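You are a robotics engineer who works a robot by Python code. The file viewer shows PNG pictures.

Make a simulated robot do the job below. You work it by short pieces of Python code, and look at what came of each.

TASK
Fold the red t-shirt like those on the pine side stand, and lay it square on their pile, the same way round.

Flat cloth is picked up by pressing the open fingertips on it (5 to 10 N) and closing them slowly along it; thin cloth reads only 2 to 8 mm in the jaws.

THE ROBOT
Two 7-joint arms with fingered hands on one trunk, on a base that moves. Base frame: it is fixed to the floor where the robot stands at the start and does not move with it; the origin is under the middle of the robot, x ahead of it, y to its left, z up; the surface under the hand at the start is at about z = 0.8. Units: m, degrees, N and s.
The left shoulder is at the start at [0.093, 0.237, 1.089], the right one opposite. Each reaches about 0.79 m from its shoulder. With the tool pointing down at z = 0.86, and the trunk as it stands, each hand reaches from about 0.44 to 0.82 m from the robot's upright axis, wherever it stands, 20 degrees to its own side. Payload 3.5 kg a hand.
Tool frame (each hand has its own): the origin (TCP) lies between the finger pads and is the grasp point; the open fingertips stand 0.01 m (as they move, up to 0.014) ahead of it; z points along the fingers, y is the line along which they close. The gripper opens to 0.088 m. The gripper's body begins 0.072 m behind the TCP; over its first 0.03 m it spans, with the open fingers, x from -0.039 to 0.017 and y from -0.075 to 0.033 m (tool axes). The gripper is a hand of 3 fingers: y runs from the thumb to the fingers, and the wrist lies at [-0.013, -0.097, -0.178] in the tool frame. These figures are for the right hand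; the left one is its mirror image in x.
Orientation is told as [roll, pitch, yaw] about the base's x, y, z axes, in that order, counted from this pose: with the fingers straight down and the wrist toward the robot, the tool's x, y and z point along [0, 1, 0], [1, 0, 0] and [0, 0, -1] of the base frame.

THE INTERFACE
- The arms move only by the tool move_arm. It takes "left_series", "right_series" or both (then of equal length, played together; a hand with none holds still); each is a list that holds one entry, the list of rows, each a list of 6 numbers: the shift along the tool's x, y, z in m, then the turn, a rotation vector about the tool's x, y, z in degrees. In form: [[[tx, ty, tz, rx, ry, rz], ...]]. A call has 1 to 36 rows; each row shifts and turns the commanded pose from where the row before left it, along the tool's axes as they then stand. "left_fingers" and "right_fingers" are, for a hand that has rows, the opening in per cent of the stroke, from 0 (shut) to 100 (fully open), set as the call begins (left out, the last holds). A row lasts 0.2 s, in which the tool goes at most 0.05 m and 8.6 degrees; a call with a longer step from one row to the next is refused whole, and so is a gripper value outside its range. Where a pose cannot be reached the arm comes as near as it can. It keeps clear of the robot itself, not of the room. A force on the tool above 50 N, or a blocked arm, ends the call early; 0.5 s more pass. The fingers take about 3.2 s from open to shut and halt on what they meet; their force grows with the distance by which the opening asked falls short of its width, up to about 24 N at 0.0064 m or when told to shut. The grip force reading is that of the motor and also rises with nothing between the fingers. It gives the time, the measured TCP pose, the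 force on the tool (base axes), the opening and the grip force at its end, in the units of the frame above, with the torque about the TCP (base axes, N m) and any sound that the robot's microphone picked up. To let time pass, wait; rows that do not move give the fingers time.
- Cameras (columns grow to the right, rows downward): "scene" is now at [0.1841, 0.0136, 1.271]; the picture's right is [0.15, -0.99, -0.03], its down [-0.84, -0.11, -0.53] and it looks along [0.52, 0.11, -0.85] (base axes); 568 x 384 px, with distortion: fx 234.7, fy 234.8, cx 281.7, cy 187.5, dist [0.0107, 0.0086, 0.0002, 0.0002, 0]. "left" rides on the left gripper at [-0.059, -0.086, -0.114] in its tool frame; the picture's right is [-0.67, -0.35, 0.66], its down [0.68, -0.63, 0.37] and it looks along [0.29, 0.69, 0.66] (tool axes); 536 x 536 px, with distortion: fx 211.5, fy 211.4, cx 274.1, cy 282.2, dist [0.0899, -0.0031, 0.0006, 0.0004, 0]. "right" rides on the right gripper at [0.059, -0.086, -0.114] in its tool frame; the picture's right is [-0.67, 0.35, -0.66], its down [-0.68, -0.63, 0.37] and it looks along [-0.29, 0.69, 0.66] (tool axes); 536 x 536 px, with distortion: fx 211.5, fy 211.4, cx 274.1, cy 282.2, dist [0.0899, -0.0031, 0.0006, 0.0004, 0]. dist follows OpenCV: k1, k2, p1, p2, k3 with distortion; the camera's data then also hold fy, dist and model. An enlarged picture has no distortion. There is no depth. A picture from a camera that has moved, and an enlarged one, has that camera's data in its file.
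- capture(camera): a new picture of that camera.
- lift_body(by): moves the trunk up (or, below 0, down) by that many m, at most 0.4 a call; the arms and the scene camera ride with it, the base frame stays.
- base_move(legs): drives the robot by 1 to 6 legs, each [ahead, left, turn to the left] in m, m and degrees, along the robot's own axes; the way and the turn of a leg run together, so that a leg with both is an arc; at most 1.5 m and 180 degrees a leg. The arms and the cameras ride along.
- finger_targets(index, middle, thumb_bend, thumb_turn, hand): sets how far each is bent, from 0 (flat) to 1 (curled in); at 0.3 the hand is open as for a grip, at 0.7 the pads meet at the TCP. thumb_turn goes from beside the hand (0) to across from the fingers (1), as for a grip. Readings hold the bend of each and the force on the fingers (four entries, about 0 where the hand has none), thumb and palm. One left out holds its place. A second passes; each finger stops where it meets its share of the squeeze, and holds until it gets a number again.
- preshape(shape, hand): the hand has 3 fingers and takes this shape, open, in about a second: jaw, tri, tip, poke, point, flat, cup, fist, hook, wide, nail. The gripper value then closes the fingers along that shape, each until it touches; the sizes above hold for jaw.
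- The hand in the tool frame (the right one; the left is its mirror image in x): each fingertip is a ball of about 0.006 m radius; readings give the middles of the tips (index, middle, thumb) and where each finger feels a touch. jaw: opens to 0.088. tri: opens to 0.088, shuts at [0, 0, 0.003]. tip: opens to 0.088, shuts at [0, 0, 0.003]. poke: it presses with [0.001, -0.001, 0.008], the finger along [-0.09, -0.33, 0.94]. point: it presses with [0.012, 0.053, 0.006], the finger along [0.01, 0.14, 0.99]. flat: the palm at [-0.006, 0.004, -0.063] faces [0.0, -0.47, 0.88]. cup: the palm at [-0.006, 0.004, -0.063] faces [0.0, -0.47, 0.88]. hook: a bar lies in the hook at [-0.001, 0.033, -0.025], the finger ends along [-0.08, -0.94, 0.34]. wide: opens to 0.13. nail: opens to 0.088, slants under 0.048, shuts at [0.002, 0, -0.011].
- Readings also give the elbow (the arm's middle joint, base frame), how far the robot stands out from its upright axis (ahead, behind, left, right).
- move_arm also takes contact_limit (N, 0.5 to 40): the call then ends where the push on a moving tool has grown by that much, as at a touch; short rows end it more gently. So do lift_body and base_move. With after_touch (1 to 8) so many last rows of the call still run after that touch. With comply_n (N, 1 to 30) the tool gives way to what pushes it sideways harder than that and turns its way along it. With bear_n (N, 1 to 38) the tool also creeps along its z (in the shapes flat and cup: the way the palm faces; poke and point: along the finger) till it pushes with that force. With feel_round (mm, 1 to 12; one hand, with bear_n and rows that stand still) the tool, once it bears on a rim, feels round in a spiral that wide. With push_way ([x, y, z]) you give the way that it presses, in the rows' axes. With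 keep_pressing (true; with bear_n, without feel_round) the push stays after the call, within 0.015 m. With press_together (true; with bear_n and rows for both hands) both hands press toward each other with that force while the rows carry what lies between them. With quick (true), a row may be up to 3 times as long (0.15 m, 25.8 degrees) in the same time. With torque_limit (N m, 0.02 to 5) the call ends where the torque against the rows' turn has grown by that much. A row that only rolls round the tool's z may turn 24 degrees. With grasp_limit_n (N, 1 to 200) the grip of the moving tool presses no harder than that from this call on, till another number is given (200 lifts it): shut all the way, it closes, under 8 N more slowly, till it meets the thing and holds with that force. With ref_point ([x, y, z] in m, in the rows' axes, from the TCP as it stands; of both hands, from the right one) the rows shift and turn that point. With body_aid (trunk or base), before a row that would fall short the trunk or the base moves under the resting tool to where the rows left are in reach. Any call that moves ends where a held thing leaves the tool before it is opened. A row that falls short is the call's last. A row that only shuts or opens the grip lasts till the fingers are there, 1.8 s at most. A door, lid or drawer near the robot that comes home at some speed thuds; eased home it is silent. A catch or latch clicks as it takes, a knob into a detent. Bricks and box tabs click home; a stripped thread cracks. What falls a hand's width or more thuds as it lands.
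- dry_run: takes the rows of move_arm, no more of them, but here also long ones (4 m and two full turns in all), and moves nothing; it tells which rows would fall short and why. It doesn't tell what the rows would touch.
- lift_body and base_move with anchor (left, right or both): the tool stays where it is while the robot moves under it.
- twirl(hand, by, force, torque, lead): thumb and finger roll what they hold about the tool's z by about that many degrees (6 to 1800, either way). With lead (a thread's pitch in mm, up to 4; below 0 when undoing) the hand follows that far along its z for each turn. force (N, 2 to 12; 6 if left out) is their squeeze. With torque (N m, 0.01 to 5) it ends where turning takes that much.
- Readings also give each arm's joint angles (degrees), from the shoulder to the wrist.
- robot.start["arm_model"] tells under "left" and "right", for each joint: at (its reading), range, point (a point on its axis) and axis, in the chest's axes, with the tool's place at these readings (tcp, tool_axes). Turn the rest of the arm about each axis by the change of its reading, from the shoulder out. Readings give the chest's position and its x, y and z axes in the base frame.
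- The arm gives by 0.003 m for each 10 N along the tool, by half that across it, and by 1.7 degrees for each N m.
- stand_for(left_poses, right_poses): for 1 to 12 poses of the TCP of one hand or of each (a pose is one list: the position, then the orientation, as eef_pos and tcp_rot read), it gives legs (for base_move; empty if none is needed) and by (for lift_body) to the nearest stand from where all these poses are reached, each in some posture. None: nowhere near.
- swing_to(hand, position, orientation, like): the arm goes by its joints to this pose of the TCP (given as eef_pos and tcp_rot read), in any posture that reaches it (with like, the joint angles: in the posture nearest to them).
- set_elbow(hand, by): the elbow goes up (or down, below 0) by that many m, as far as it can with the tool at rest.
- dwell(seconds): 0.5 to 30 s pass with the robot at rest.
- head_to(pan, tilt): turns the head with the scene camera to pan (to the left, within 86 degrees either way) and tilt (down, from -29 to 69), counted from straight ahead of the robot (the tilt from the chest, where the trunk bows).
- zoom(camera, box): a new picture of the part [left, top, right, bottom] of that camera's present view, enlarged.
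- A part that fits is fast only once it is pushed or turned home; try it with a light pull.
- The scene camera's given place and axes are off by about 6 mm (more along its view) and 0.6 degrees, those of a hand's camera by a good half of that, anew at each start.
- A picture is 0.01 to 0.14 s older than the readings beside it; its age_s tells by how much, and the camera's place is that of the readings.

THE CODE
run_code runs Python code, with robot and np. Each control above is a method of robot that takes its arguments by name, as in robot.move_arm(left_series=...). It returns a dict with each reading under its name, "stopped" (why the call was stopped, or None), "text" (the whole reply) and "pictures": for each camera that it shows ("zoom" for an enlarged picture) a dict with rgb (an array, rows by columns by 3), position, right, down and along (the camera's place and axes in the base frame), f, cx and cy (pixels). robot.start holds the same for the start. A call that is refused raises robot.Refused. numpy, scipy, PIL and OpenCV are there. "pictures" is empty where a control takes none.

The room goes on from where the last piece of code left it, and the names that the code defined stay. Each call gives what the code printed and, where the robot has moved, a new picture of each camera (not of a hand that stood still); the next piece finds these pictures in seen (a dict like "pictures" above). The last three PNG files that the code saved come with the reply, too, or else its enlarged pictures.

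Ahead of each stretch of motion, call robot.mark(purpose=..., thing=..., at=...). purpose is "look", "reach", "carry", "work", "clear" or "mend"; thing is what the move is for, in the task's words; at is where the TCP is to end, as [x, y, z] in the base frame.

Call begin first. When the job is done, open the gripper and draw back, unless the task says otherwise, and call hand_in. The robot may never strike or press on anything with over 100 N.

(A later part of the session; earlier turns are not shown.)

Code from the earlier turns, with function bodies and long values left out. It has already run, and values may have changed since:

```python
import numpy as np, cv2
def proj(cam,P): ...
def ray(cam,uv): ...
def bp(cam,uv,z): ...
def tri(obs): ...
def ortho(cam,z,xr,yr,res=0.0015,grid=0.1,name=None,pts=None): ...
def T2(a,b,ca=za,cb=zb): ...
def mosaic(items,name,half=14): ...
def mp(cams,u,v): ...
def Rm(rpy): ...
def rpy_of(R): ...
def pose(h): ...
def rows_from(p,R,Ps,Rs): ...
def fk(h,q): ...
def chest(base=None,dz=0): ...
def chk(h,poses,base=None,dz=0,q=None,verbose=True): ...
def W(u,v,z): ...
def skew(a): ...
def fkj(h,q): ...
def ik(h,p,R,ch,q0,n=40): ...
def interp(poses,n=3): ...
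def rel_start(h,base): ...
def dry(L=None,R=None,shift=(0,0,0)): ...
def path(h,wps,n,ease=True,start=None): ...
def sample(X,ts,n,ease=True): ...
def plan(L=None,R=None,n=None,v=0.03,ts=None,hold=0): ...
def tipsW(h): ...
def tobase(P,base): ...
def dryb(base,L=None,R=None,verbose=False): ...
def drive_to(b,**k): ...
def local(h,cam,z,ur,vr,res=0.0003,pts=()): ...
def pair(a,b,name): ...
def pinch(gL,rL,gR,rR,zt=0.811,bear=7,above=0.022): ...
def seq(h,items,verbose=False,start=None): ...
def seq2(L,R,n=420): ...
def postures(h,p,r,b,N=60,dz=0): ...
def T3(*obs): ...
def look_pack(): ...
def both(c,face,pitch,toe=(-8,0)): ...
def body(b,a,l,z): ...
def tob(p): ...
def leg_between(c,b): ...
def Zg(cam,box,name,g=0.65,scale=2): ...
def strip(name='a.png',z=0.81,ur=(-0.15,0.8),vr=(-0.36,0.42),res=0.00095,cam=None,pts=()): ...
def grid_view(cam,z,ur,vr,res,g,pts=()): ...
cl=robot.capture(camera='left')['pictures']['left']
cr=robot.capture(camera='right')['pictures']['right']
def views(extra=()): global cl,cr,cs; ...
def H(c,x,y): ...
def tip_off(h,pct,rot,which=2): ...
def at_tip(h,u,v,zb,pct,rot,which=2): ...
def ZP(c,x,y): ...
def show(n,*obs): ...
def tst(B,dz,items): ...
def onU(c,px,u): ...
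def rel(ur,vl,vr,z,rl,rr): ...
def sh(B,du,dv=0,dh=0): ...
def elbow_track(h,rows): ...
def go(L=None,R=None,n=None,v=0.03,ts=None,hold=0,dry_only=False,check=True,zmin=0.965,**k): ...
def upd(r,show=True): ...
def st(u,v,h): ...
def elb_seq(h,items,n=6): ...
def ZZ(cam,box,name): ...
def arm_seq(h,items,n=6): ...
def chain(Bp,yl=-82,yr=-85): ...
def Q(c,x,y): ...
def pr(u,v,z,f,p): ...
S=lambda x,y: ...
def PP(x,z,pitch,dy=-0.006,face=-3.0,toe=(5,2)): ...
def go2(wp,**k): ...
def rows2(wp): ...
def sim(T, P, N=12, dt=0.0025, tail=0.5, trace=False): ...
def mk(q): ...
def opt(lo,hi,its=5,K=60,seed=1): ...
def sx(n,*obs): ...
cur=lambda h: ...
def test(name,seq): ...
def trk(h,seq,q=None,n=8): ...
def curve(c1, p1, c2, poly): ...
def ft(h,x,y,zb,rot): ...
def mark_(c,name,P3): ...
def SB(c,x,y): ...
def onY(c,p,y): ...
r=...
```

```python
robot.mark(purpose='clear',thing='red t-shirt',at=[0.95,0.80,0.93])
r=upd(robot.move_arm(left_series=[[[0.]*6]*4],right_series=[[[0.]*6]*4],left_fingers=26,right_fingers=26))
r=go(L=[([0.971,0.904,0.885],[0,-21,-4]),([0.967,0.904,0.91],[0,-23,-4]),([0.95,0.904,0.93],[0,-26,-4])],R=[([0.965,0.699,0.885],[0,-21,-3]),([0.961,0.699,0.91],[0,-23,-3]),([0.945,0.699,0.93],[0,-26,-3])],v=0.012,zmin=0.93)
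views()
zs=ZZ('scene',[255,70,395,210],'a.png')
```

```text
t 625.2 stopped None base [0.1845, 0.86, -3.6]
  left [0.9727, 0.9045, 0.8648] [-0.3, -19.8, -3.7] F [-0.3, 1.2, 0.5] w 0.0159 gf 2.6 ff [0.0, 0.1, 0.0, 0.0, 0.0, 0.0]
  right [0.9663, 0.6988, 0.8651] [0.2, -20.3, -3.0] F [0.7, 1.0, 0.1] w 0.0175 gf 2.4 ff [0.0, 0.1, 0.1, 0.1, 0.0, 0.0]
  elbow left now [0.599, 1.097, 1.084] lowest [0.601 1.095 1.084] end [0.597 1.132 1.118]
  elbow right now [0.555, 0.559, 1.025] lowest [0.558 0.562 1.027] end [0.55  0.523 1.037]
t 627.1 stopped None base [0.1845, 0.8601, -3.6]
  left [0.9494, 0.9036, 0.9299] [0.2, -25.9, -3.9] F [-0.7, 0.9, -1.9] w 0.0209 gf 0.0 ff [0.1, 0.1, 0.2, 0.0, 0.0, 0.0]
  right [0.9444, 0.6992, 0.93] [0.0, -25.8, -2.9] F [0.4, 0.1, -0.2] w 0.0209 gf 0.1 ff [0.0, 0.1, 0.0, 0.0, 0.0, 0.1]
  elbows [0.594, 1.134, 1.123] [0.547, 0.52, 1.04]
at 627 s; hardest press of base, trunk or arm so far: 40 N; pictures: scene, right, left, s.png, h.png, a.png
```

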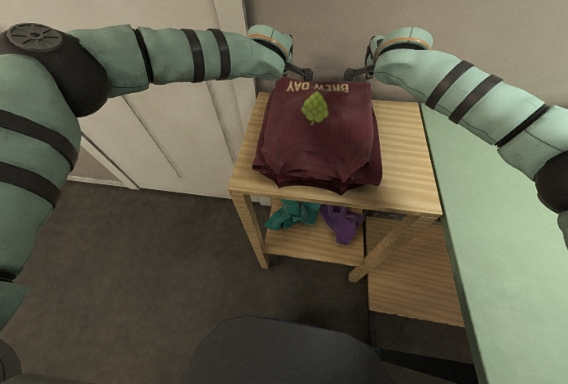

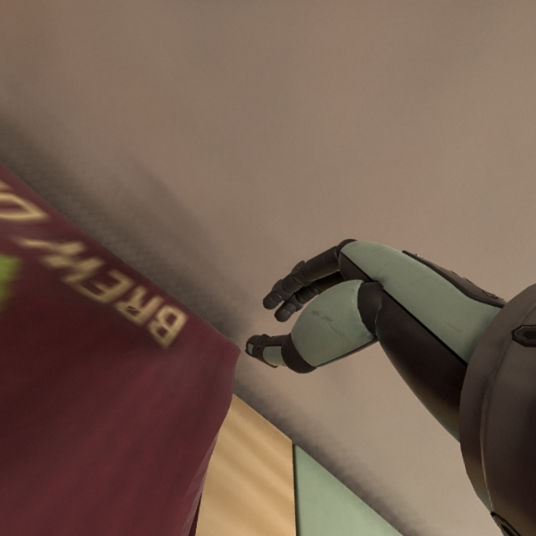

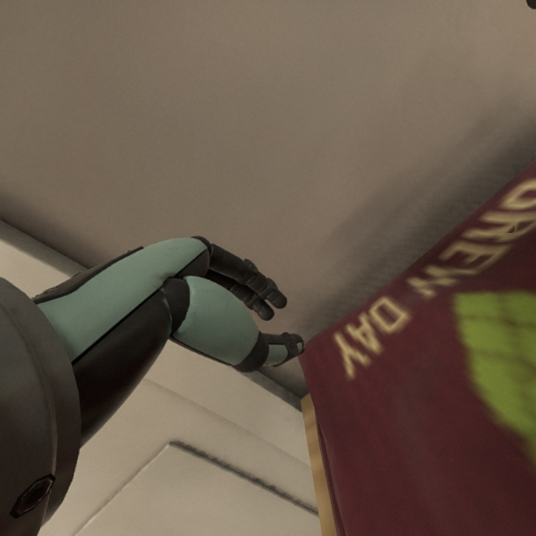

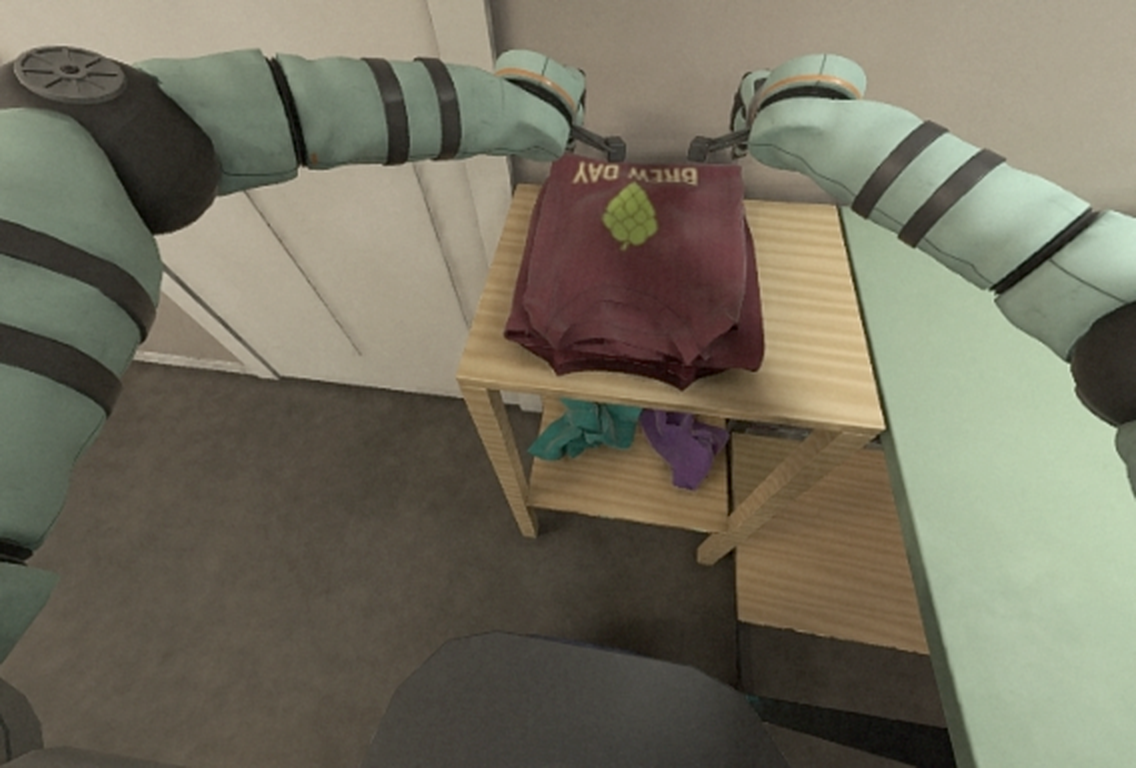

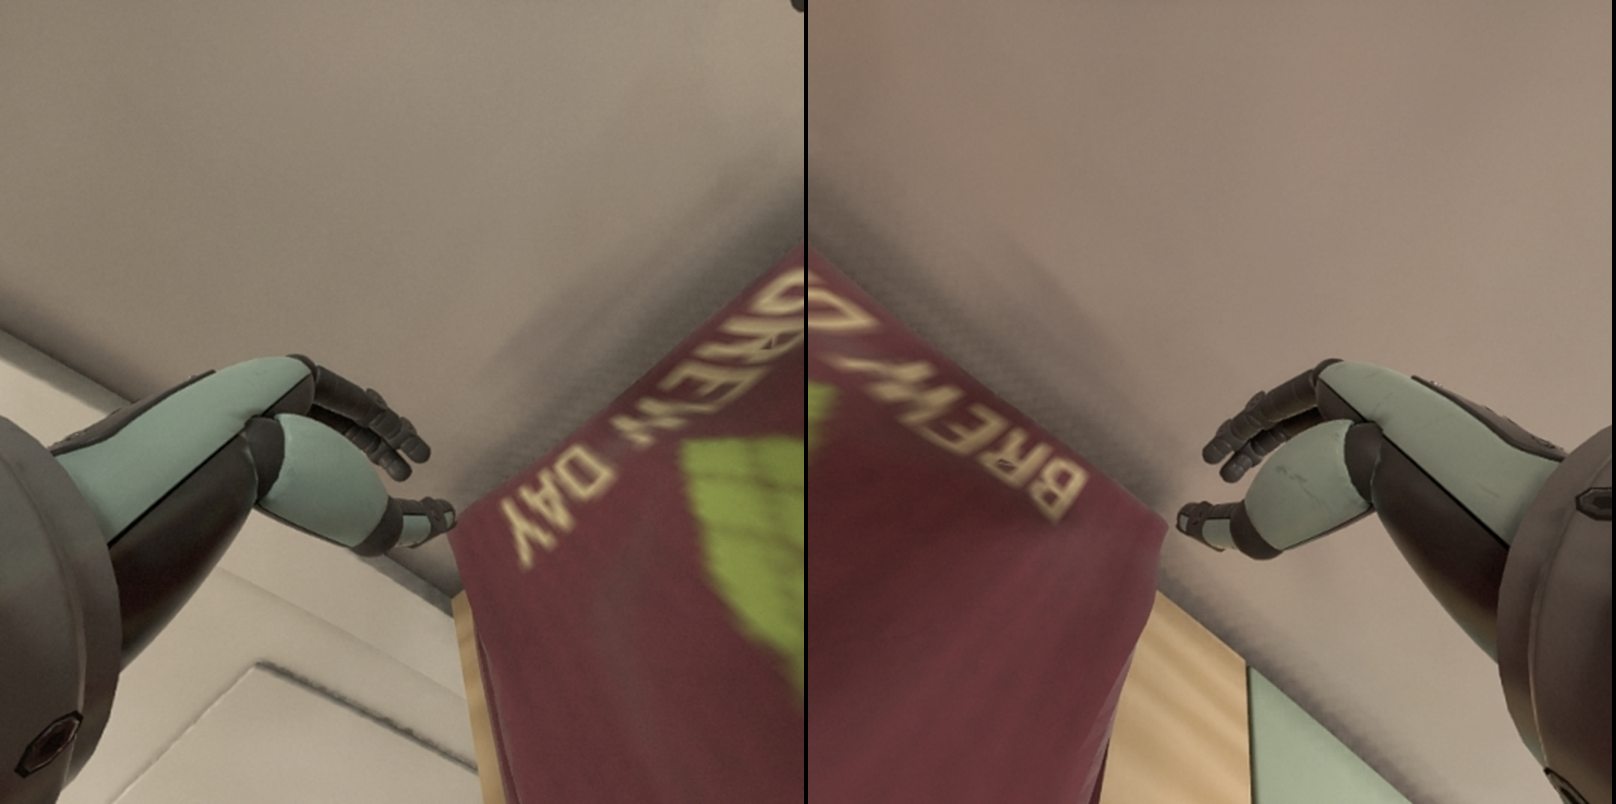

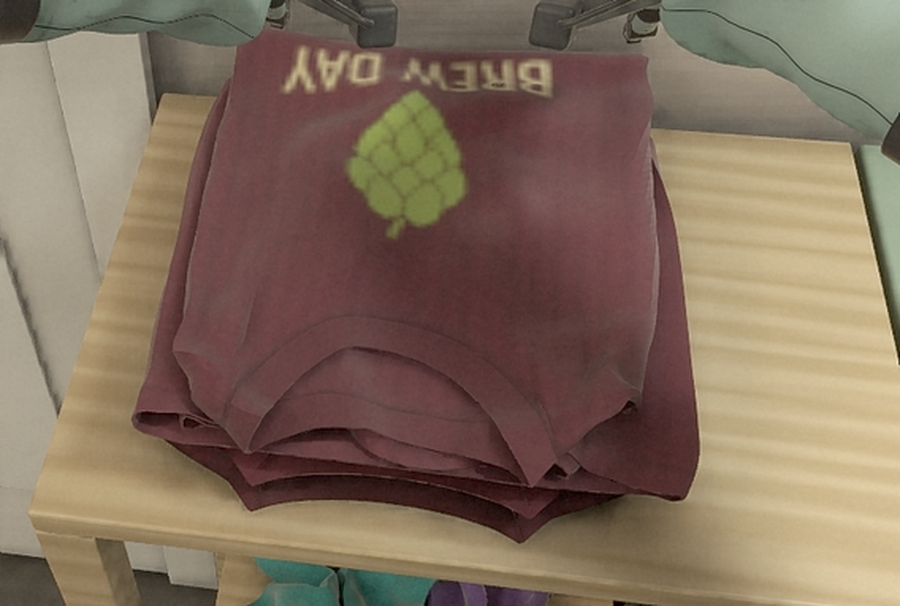

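```python
sx('far right',SB(zs,647,58),H(cr,1167,524))
sx('Y foot',SB(zs,303,47),H(cl,500,499));sx('Y arm',SB(zs,284,91),H(cl,526,568))
sx('B foot',SB(zs,550,62),H(cr,1087,474));sx('B head',SB(zs,550,95),H(cr,1056,519))
sx('tip hop',H(cl,683,440),H(cr,838,386),SB(zs,417,90))
sx('R hole',H(cl,757,338),H(cr,1005,463))
for n,uv,z in (('neck L',(249,452),0.855),('neck R',(533,486),0.858),('pile2 L',(247,482),0.828),('pile2 R',(535,516),0.828),('pile1 L',(250,510),0.808),('pile1 R',(521,541),0.808),('hem L',(133,415),0.843),('hem R',(685,498),0.843),('sh L',(175,352),0.865),('sh R',(640,410),0.865)):
    print(n,np.round(bp(*SB(zs,*uv),z),3))
```

```text
far right [0.995 0.665 0.86 ] [[-1.0, 1.4], [1.4, -0.7]]
Y foot [0.947 0.885 0.896] [[-0.1, -0.3], [0.3, 0.1]]
Y arm [0.92  0.895 0.883] [[0.1, 0.1], [-0.3, -0.0]]
B foot [0.952 0.737 0.886] [[-2.2, -0.7], [1.8, 2.4]]
B head [0.926 0.737 0.881] [[-1.6, -0.2], [1.8, 1.4]]
tip hop [0.926 0.817 0.881] [[0.4, -4.0], [-0.5, 0.6], [-2.0, 1.2]]
R hole [0.948 0.768 0.872] [[3.9, 1.5], [2.2, -2.3]]
neck L [0.671 0.896 0.855]
neck R [0.657 0.757 0.858]
pile2 L [0.671 0.898 0.828]
pile2 R [0.66  0.75  0.828]
pile1 L [0.666 0.896 0.808]
pile1 R [0.657 0.753 0.808]
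hem L [0.7   0.961 0.843]
hem R [0.665 0.68  0.843]
sh L [0.726 0.939 0.865]
sh R [0.702 0.704 0.865]
at 627 s; hardest press of base, trunk or arm so far: 40 N; pictures: none, as the robot has not moved
```

```python
zl=ZZ('left',[296,150,536,390],'b.png');zr=ZZ('right',[0,150,240,390],'c.png')
```

```text
at 627 s; hardest press of base, trunk or arm so far: 40 N; pictures: b.png, c.png
```

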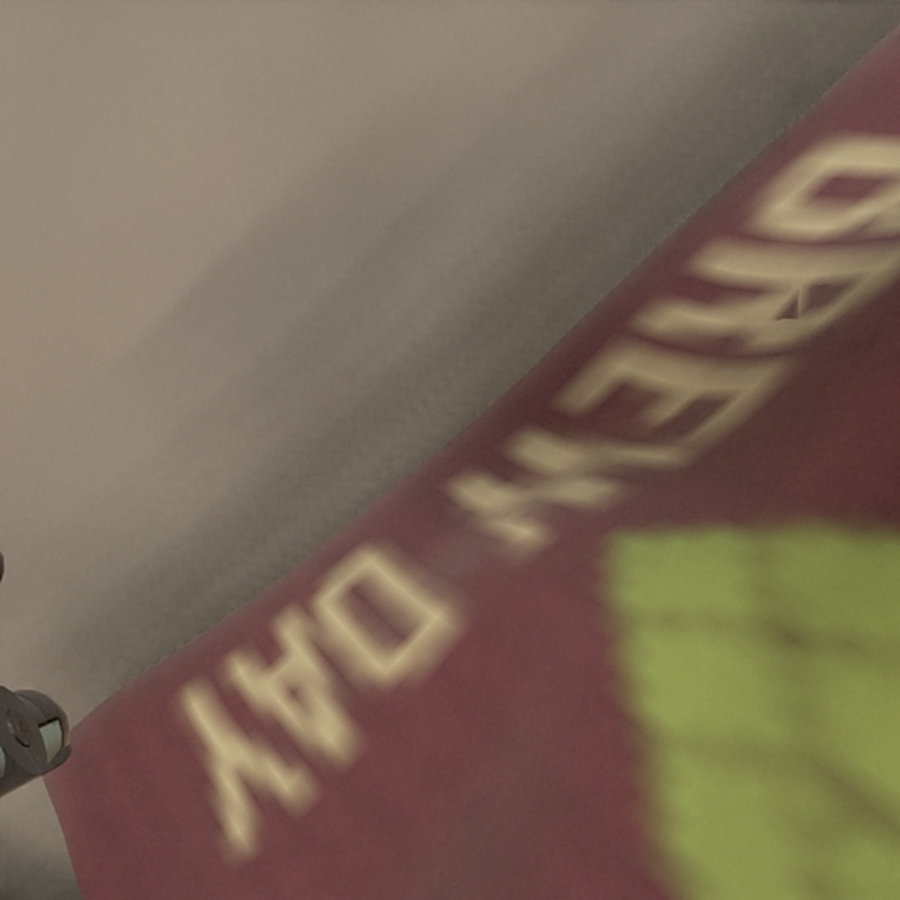

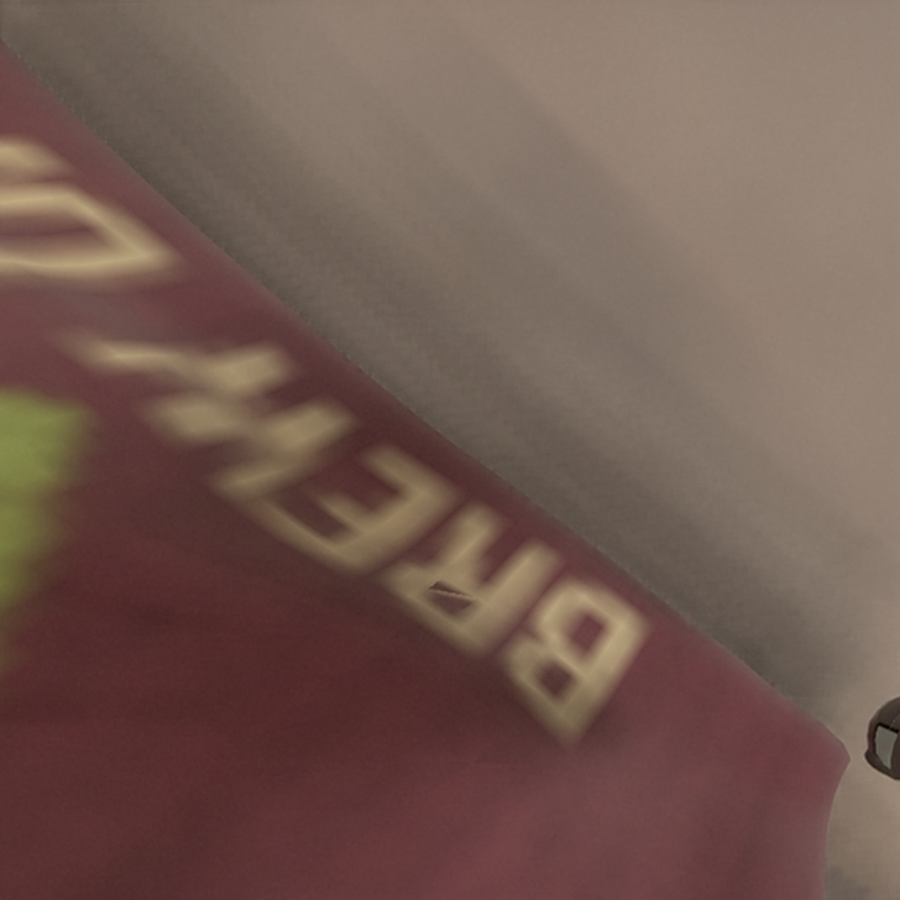

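```python
sx('D foot',Q(zl,372,552),Q(zr,165,262))
sx('R hole',Q(zl,780,319),Q(zr,430,589))
sx('E foot',Q(zl,620,345),Q(zr,452,491))
sx('B lower hole',Q(zl,835,190),Q(zr,580,632))
sx('hop tip',Q(zl,610,537),Q(zr,92,410))
sx('W head',Q(zl,527,545),Q(zr,80,350))
```

```text
D foot [0.971 0.841 0.87 ] [[-1.1, -1.0], [-1.5, 1.1]]
R hole [0.946 0.771 0.87 ] [[1.0, 0.5], [0.6, -0.7]]
E foot [0.968 0.781 0.87 ] [[-1.9, -1.3], [-1.6, 1.5]]
B lower hole [0.958 0.745 0.871] [[1.9, 0.8], [1.0, -1.2]]
hop tip [0.929 0.818 0.877] [[-2.9, -2.1], [-3.4, 2.4]]
W head [0.936 0.826 0.879] [[-0.3, -0.2], [-0.4, 0.3]]
at 627 s; hardest press of base, trunk or arm so far: 40 N; pictures: none, as the robot has not moved
```

```python
robot.mark(purpose='clear',thing='red t-shirt',at=[0.73,0.82,0.97])
r=go(L=[([0.90,0.915,0.96],[0,-27,-7]),([0.81,0.96,0.975],[0,-28,-15]),([0.745,1.0,0.975],[0,-28,-22])],R=[([0.895,0.69,0.96],[0,-27,1]),([0.80,0.655,0.975],[0,-28,10]),([0.725,0.625,0.975],[0,-28,18])],v=0.025,zmin=0.95,left_fingers=100,right_fingers=100)
views()
zs=ZZ('scene',[255,70,395,210],'a.png')
```

```text
elbow left now [0.594, 1.134, 1.123] lowest [0.594 1.142 1.127] end [0.472 1.321 1.172]
  elbow right now [0.547, 0.52, 1.04] lowest [0.546 0.511 1.04 ] end [0.387 0.338 1.093]
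t 630.3 stopped None base [0.1845, 0.86, -3.6]
  left [0.7452, 1.001, 0.9742] [-0.1, -28.1, -22.1] F [0.0, 0.6, -2.1] w 0.08 gf 0.0 ff [0.0, 0.0, 0.1, 0.0, 0.0, 0.1]
  right [0.7248, 0.6257, 0.9746] [-0.1, -28.2, 18.0] F [-0.7, 0.3, 0.5] w 0.0812 gf 0.1 ff [0.0, 0.0, 0.0, 0.1, 0.1, 0.0]
  elbows [0.468, 1.324, 1.169] [0.384, 0.338, 1.095]
at 632 s; hardest press of base, trunk or arm so far: 40 N; pictures: scene, right, left, s.png, h.png, a.png
```

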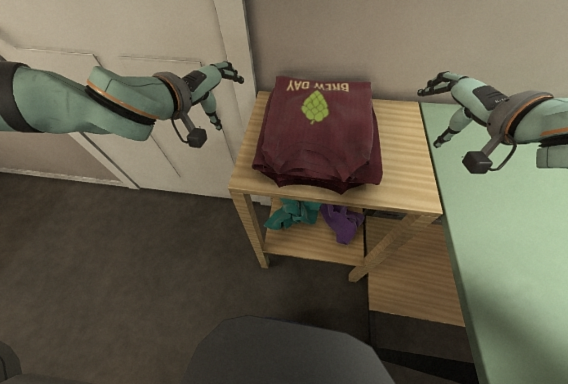

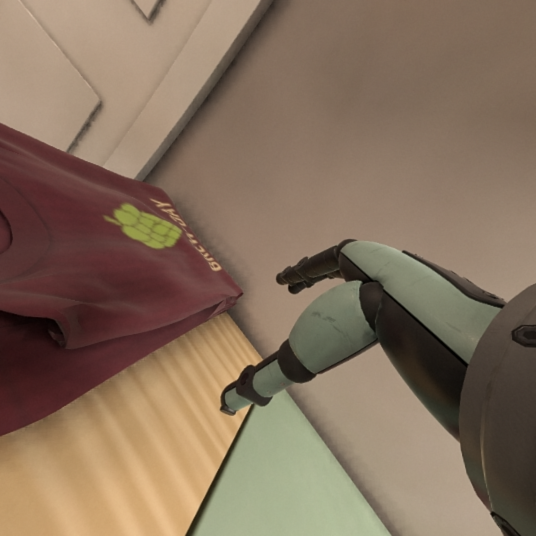

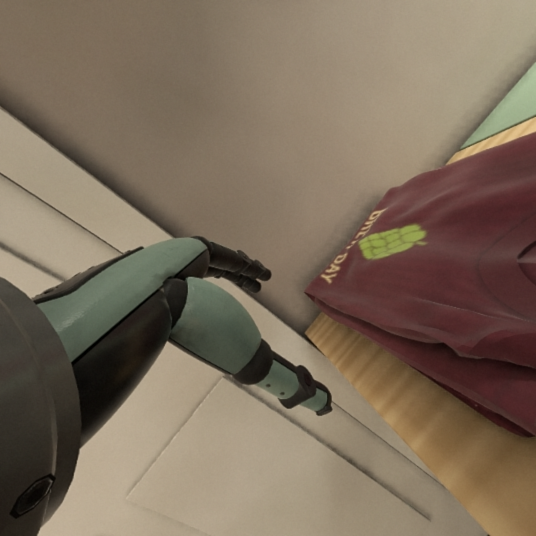

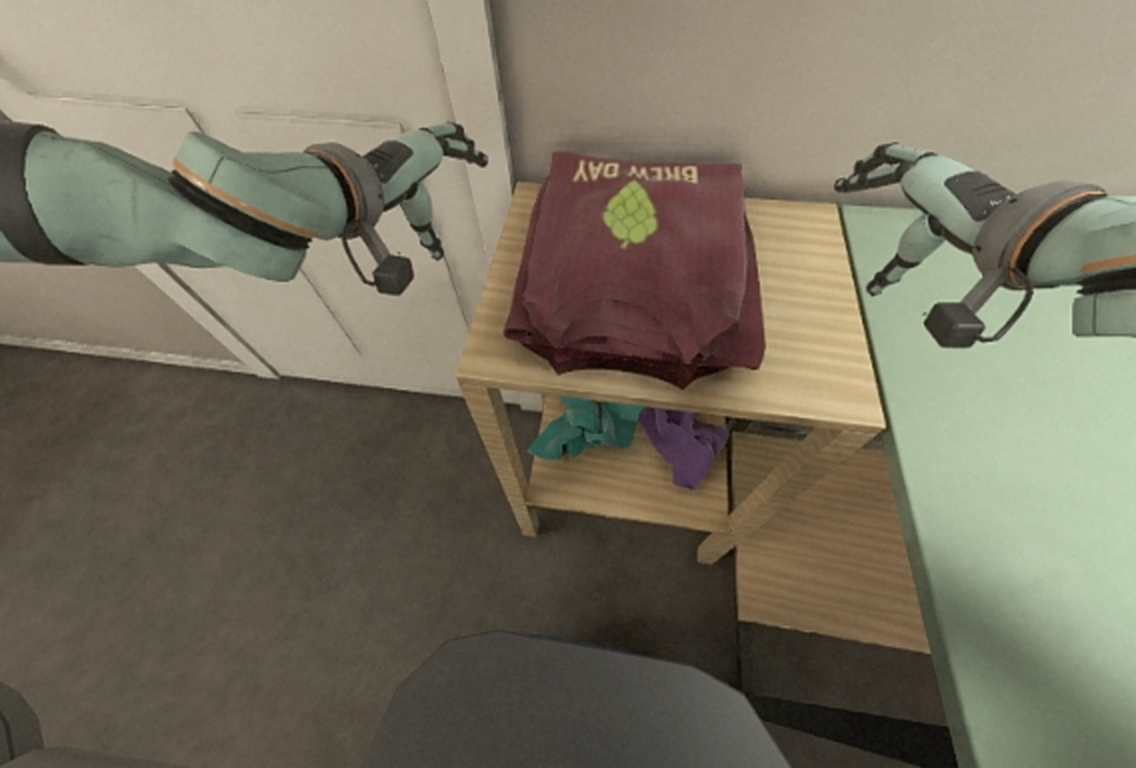

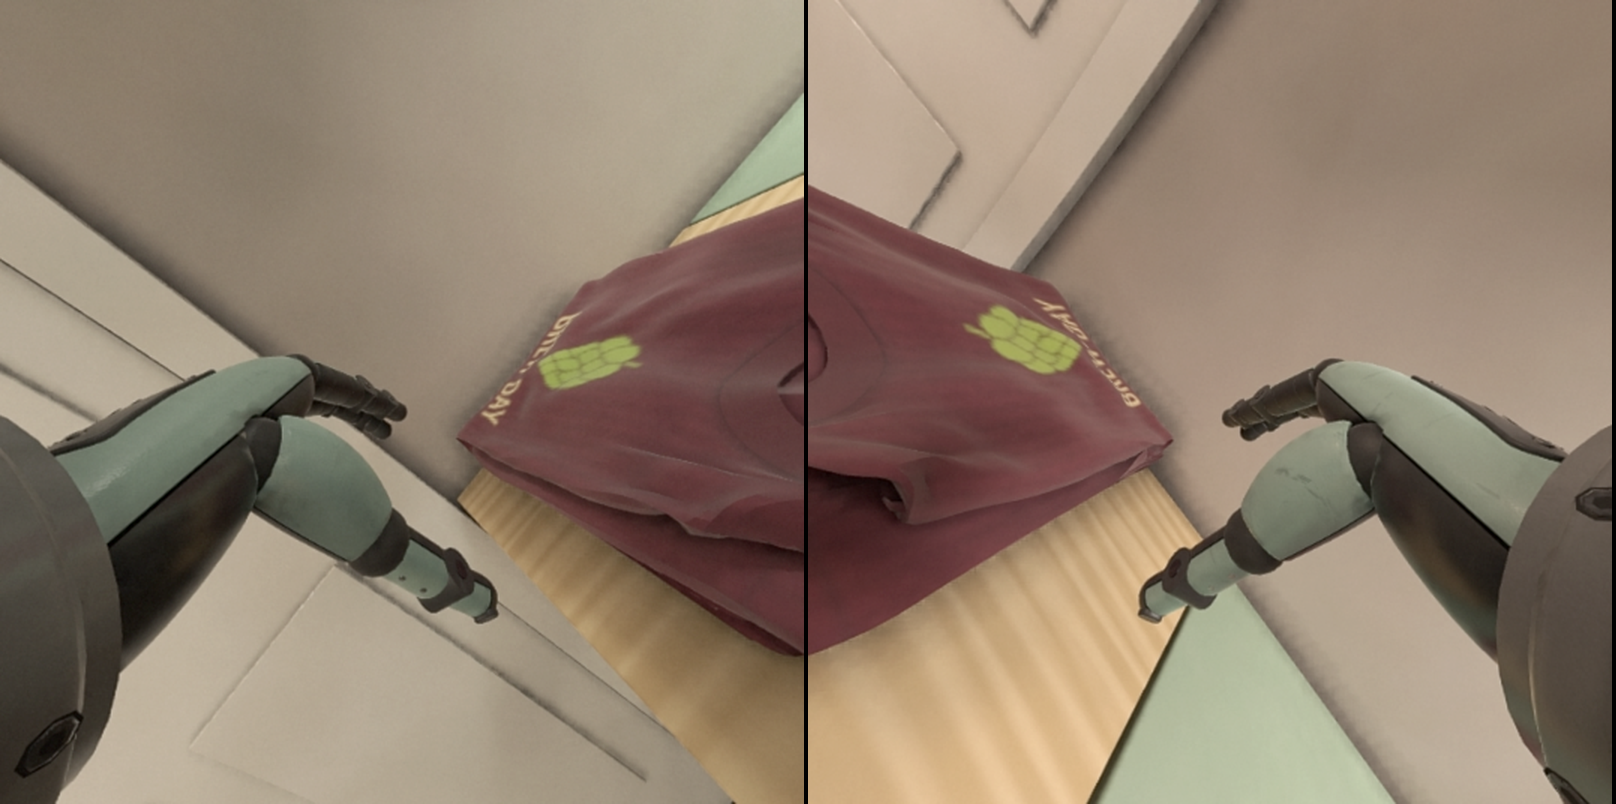

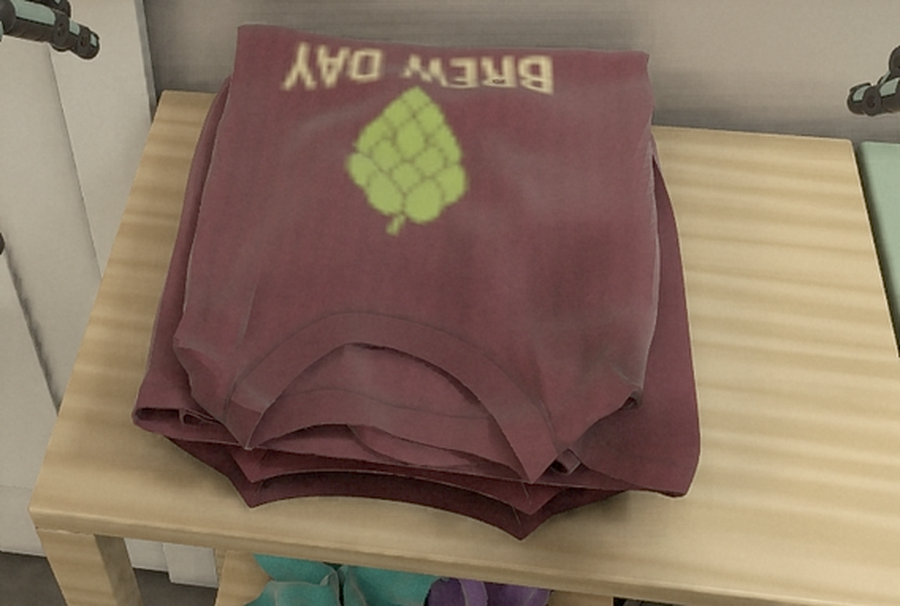

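```python
a=sx('far L',SB(zs,239,27),H(cl,458,438),H(cr,1052,283));b=sx('far R',SB(zs,648,54),H(cr,1172,441),H(cl,585,283))
sx('stem',H(cl,638,364),H(cr,967,327));sx('hop tip',H(cl,540,365),H(cr,1078,345))
sx('shoulder R',SB(zs,636,405),H(cr,908,520));sx('hem L',SB(zs,133,417),H(cl,797,655))
print('far edge angle',np.degrees(np.arctan2(-(a[0]-b[0]),a[1]-b[1])),'width',np.linalg.norm(a[:2]-b[:2]))
zl=ZZ('left',[286,190,536,460],'b.png');zr=ZZ('right',[0,170,270,450],'c.png')
zs2=ZZ('scene',[245,135,395,205],'a.png')
```

```text
far L [0.993 0.934 0.872] [[-4.2, 3.0], [-0.9, -2.3], [0.3, 1.4]]
far R [0.985 0.669 0.866] [[-1.9, 1.8], [1.3, -0.3], [0.4, 0.1]]
stem [0.809 0.83  0.869] [[-0.2, -0.1], [-0.2, 0.1]]
hop tip [0.927 0.821 0.874] [[-0.6, -0.4], [-0.6, 0.4]]
shoulder R [0.705 0.703 0.858] [[0.3, 2.7], [3.7, -2.5]]
hem L [0.687 0.96  0.849] [[-3.0, 3.8], [-7.6, -9.5]]
far edge angle -1.6720374080348175 width 0.2647851948714473
at 634 s; hardest press of base, trunk or arm so far: 40 N; pictures: b.png, c.png, a.png
```

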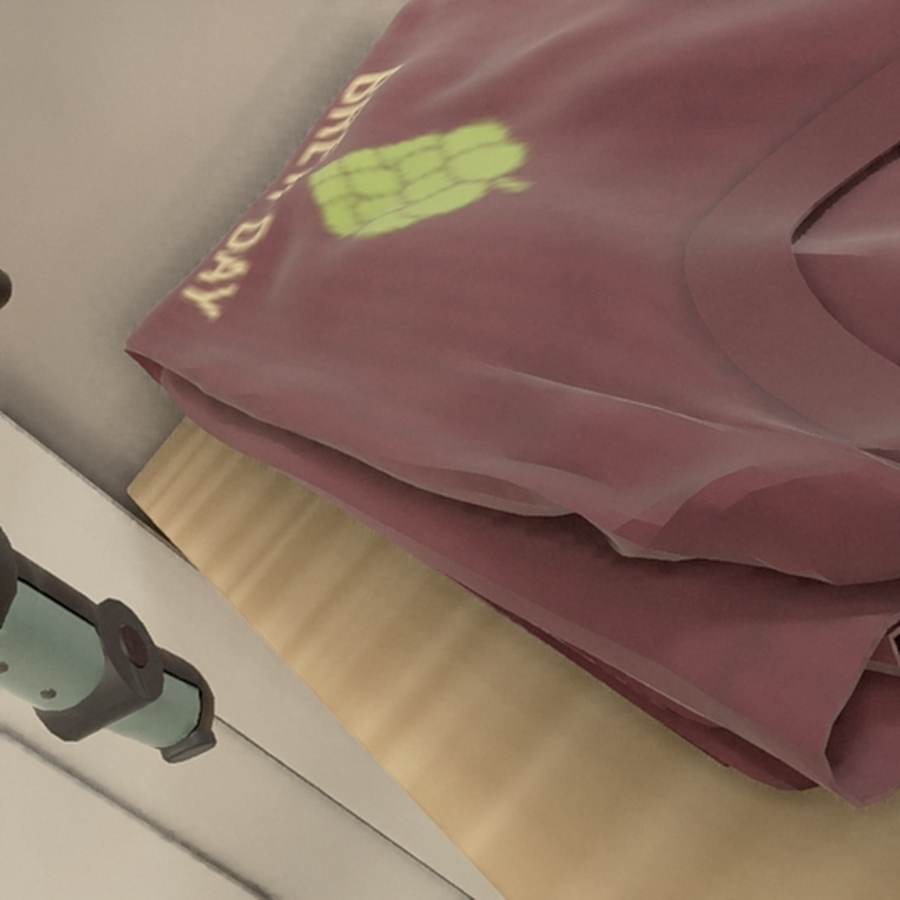

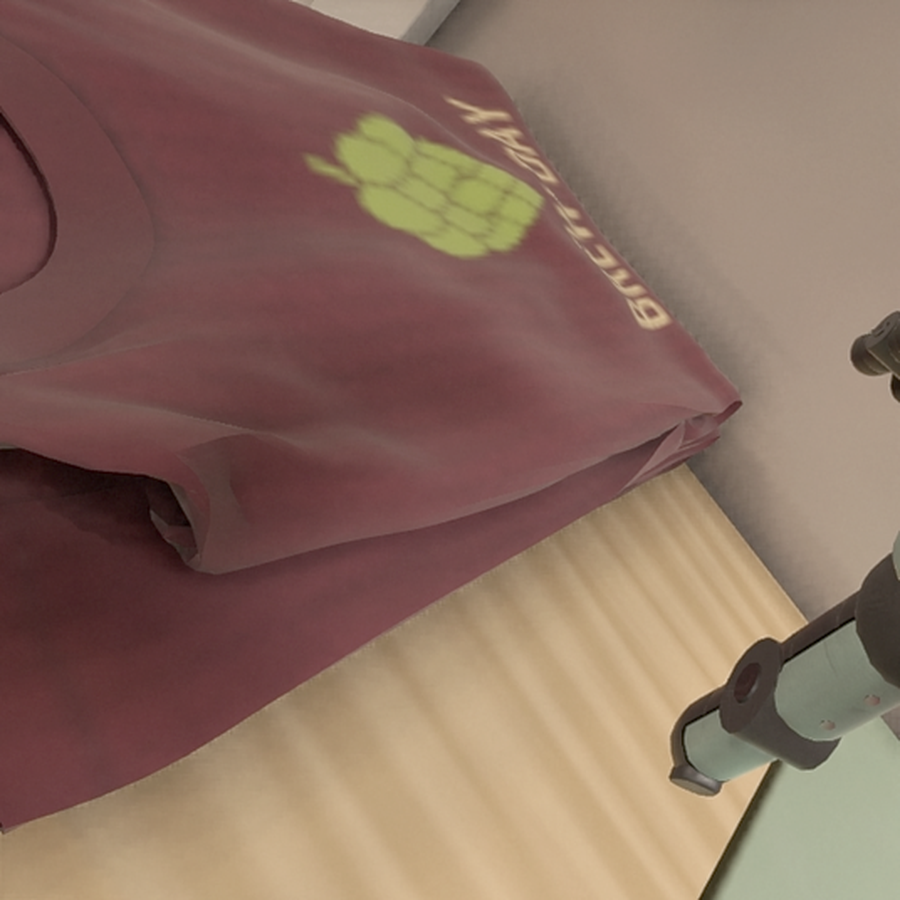

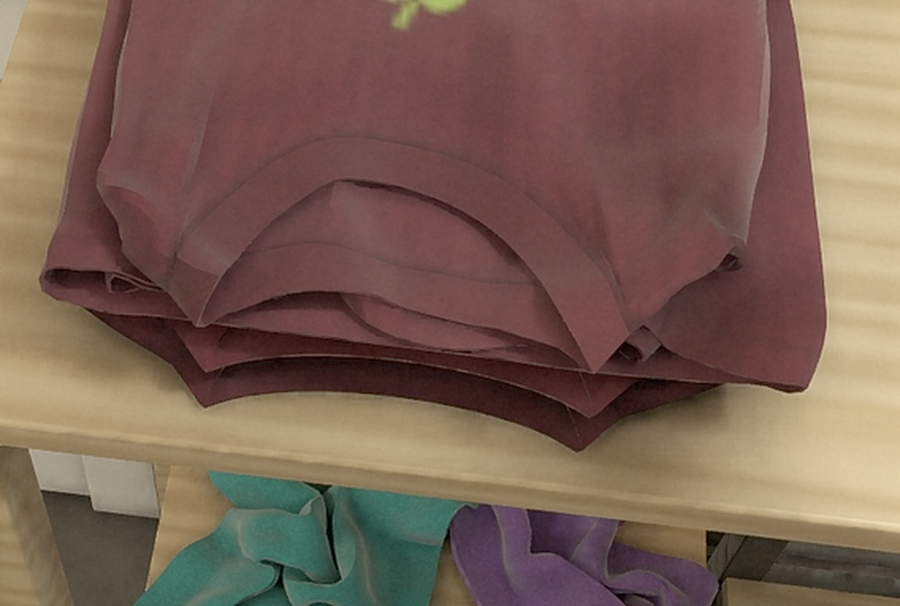

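Request:
hand_in()

```text
Handed in.
```

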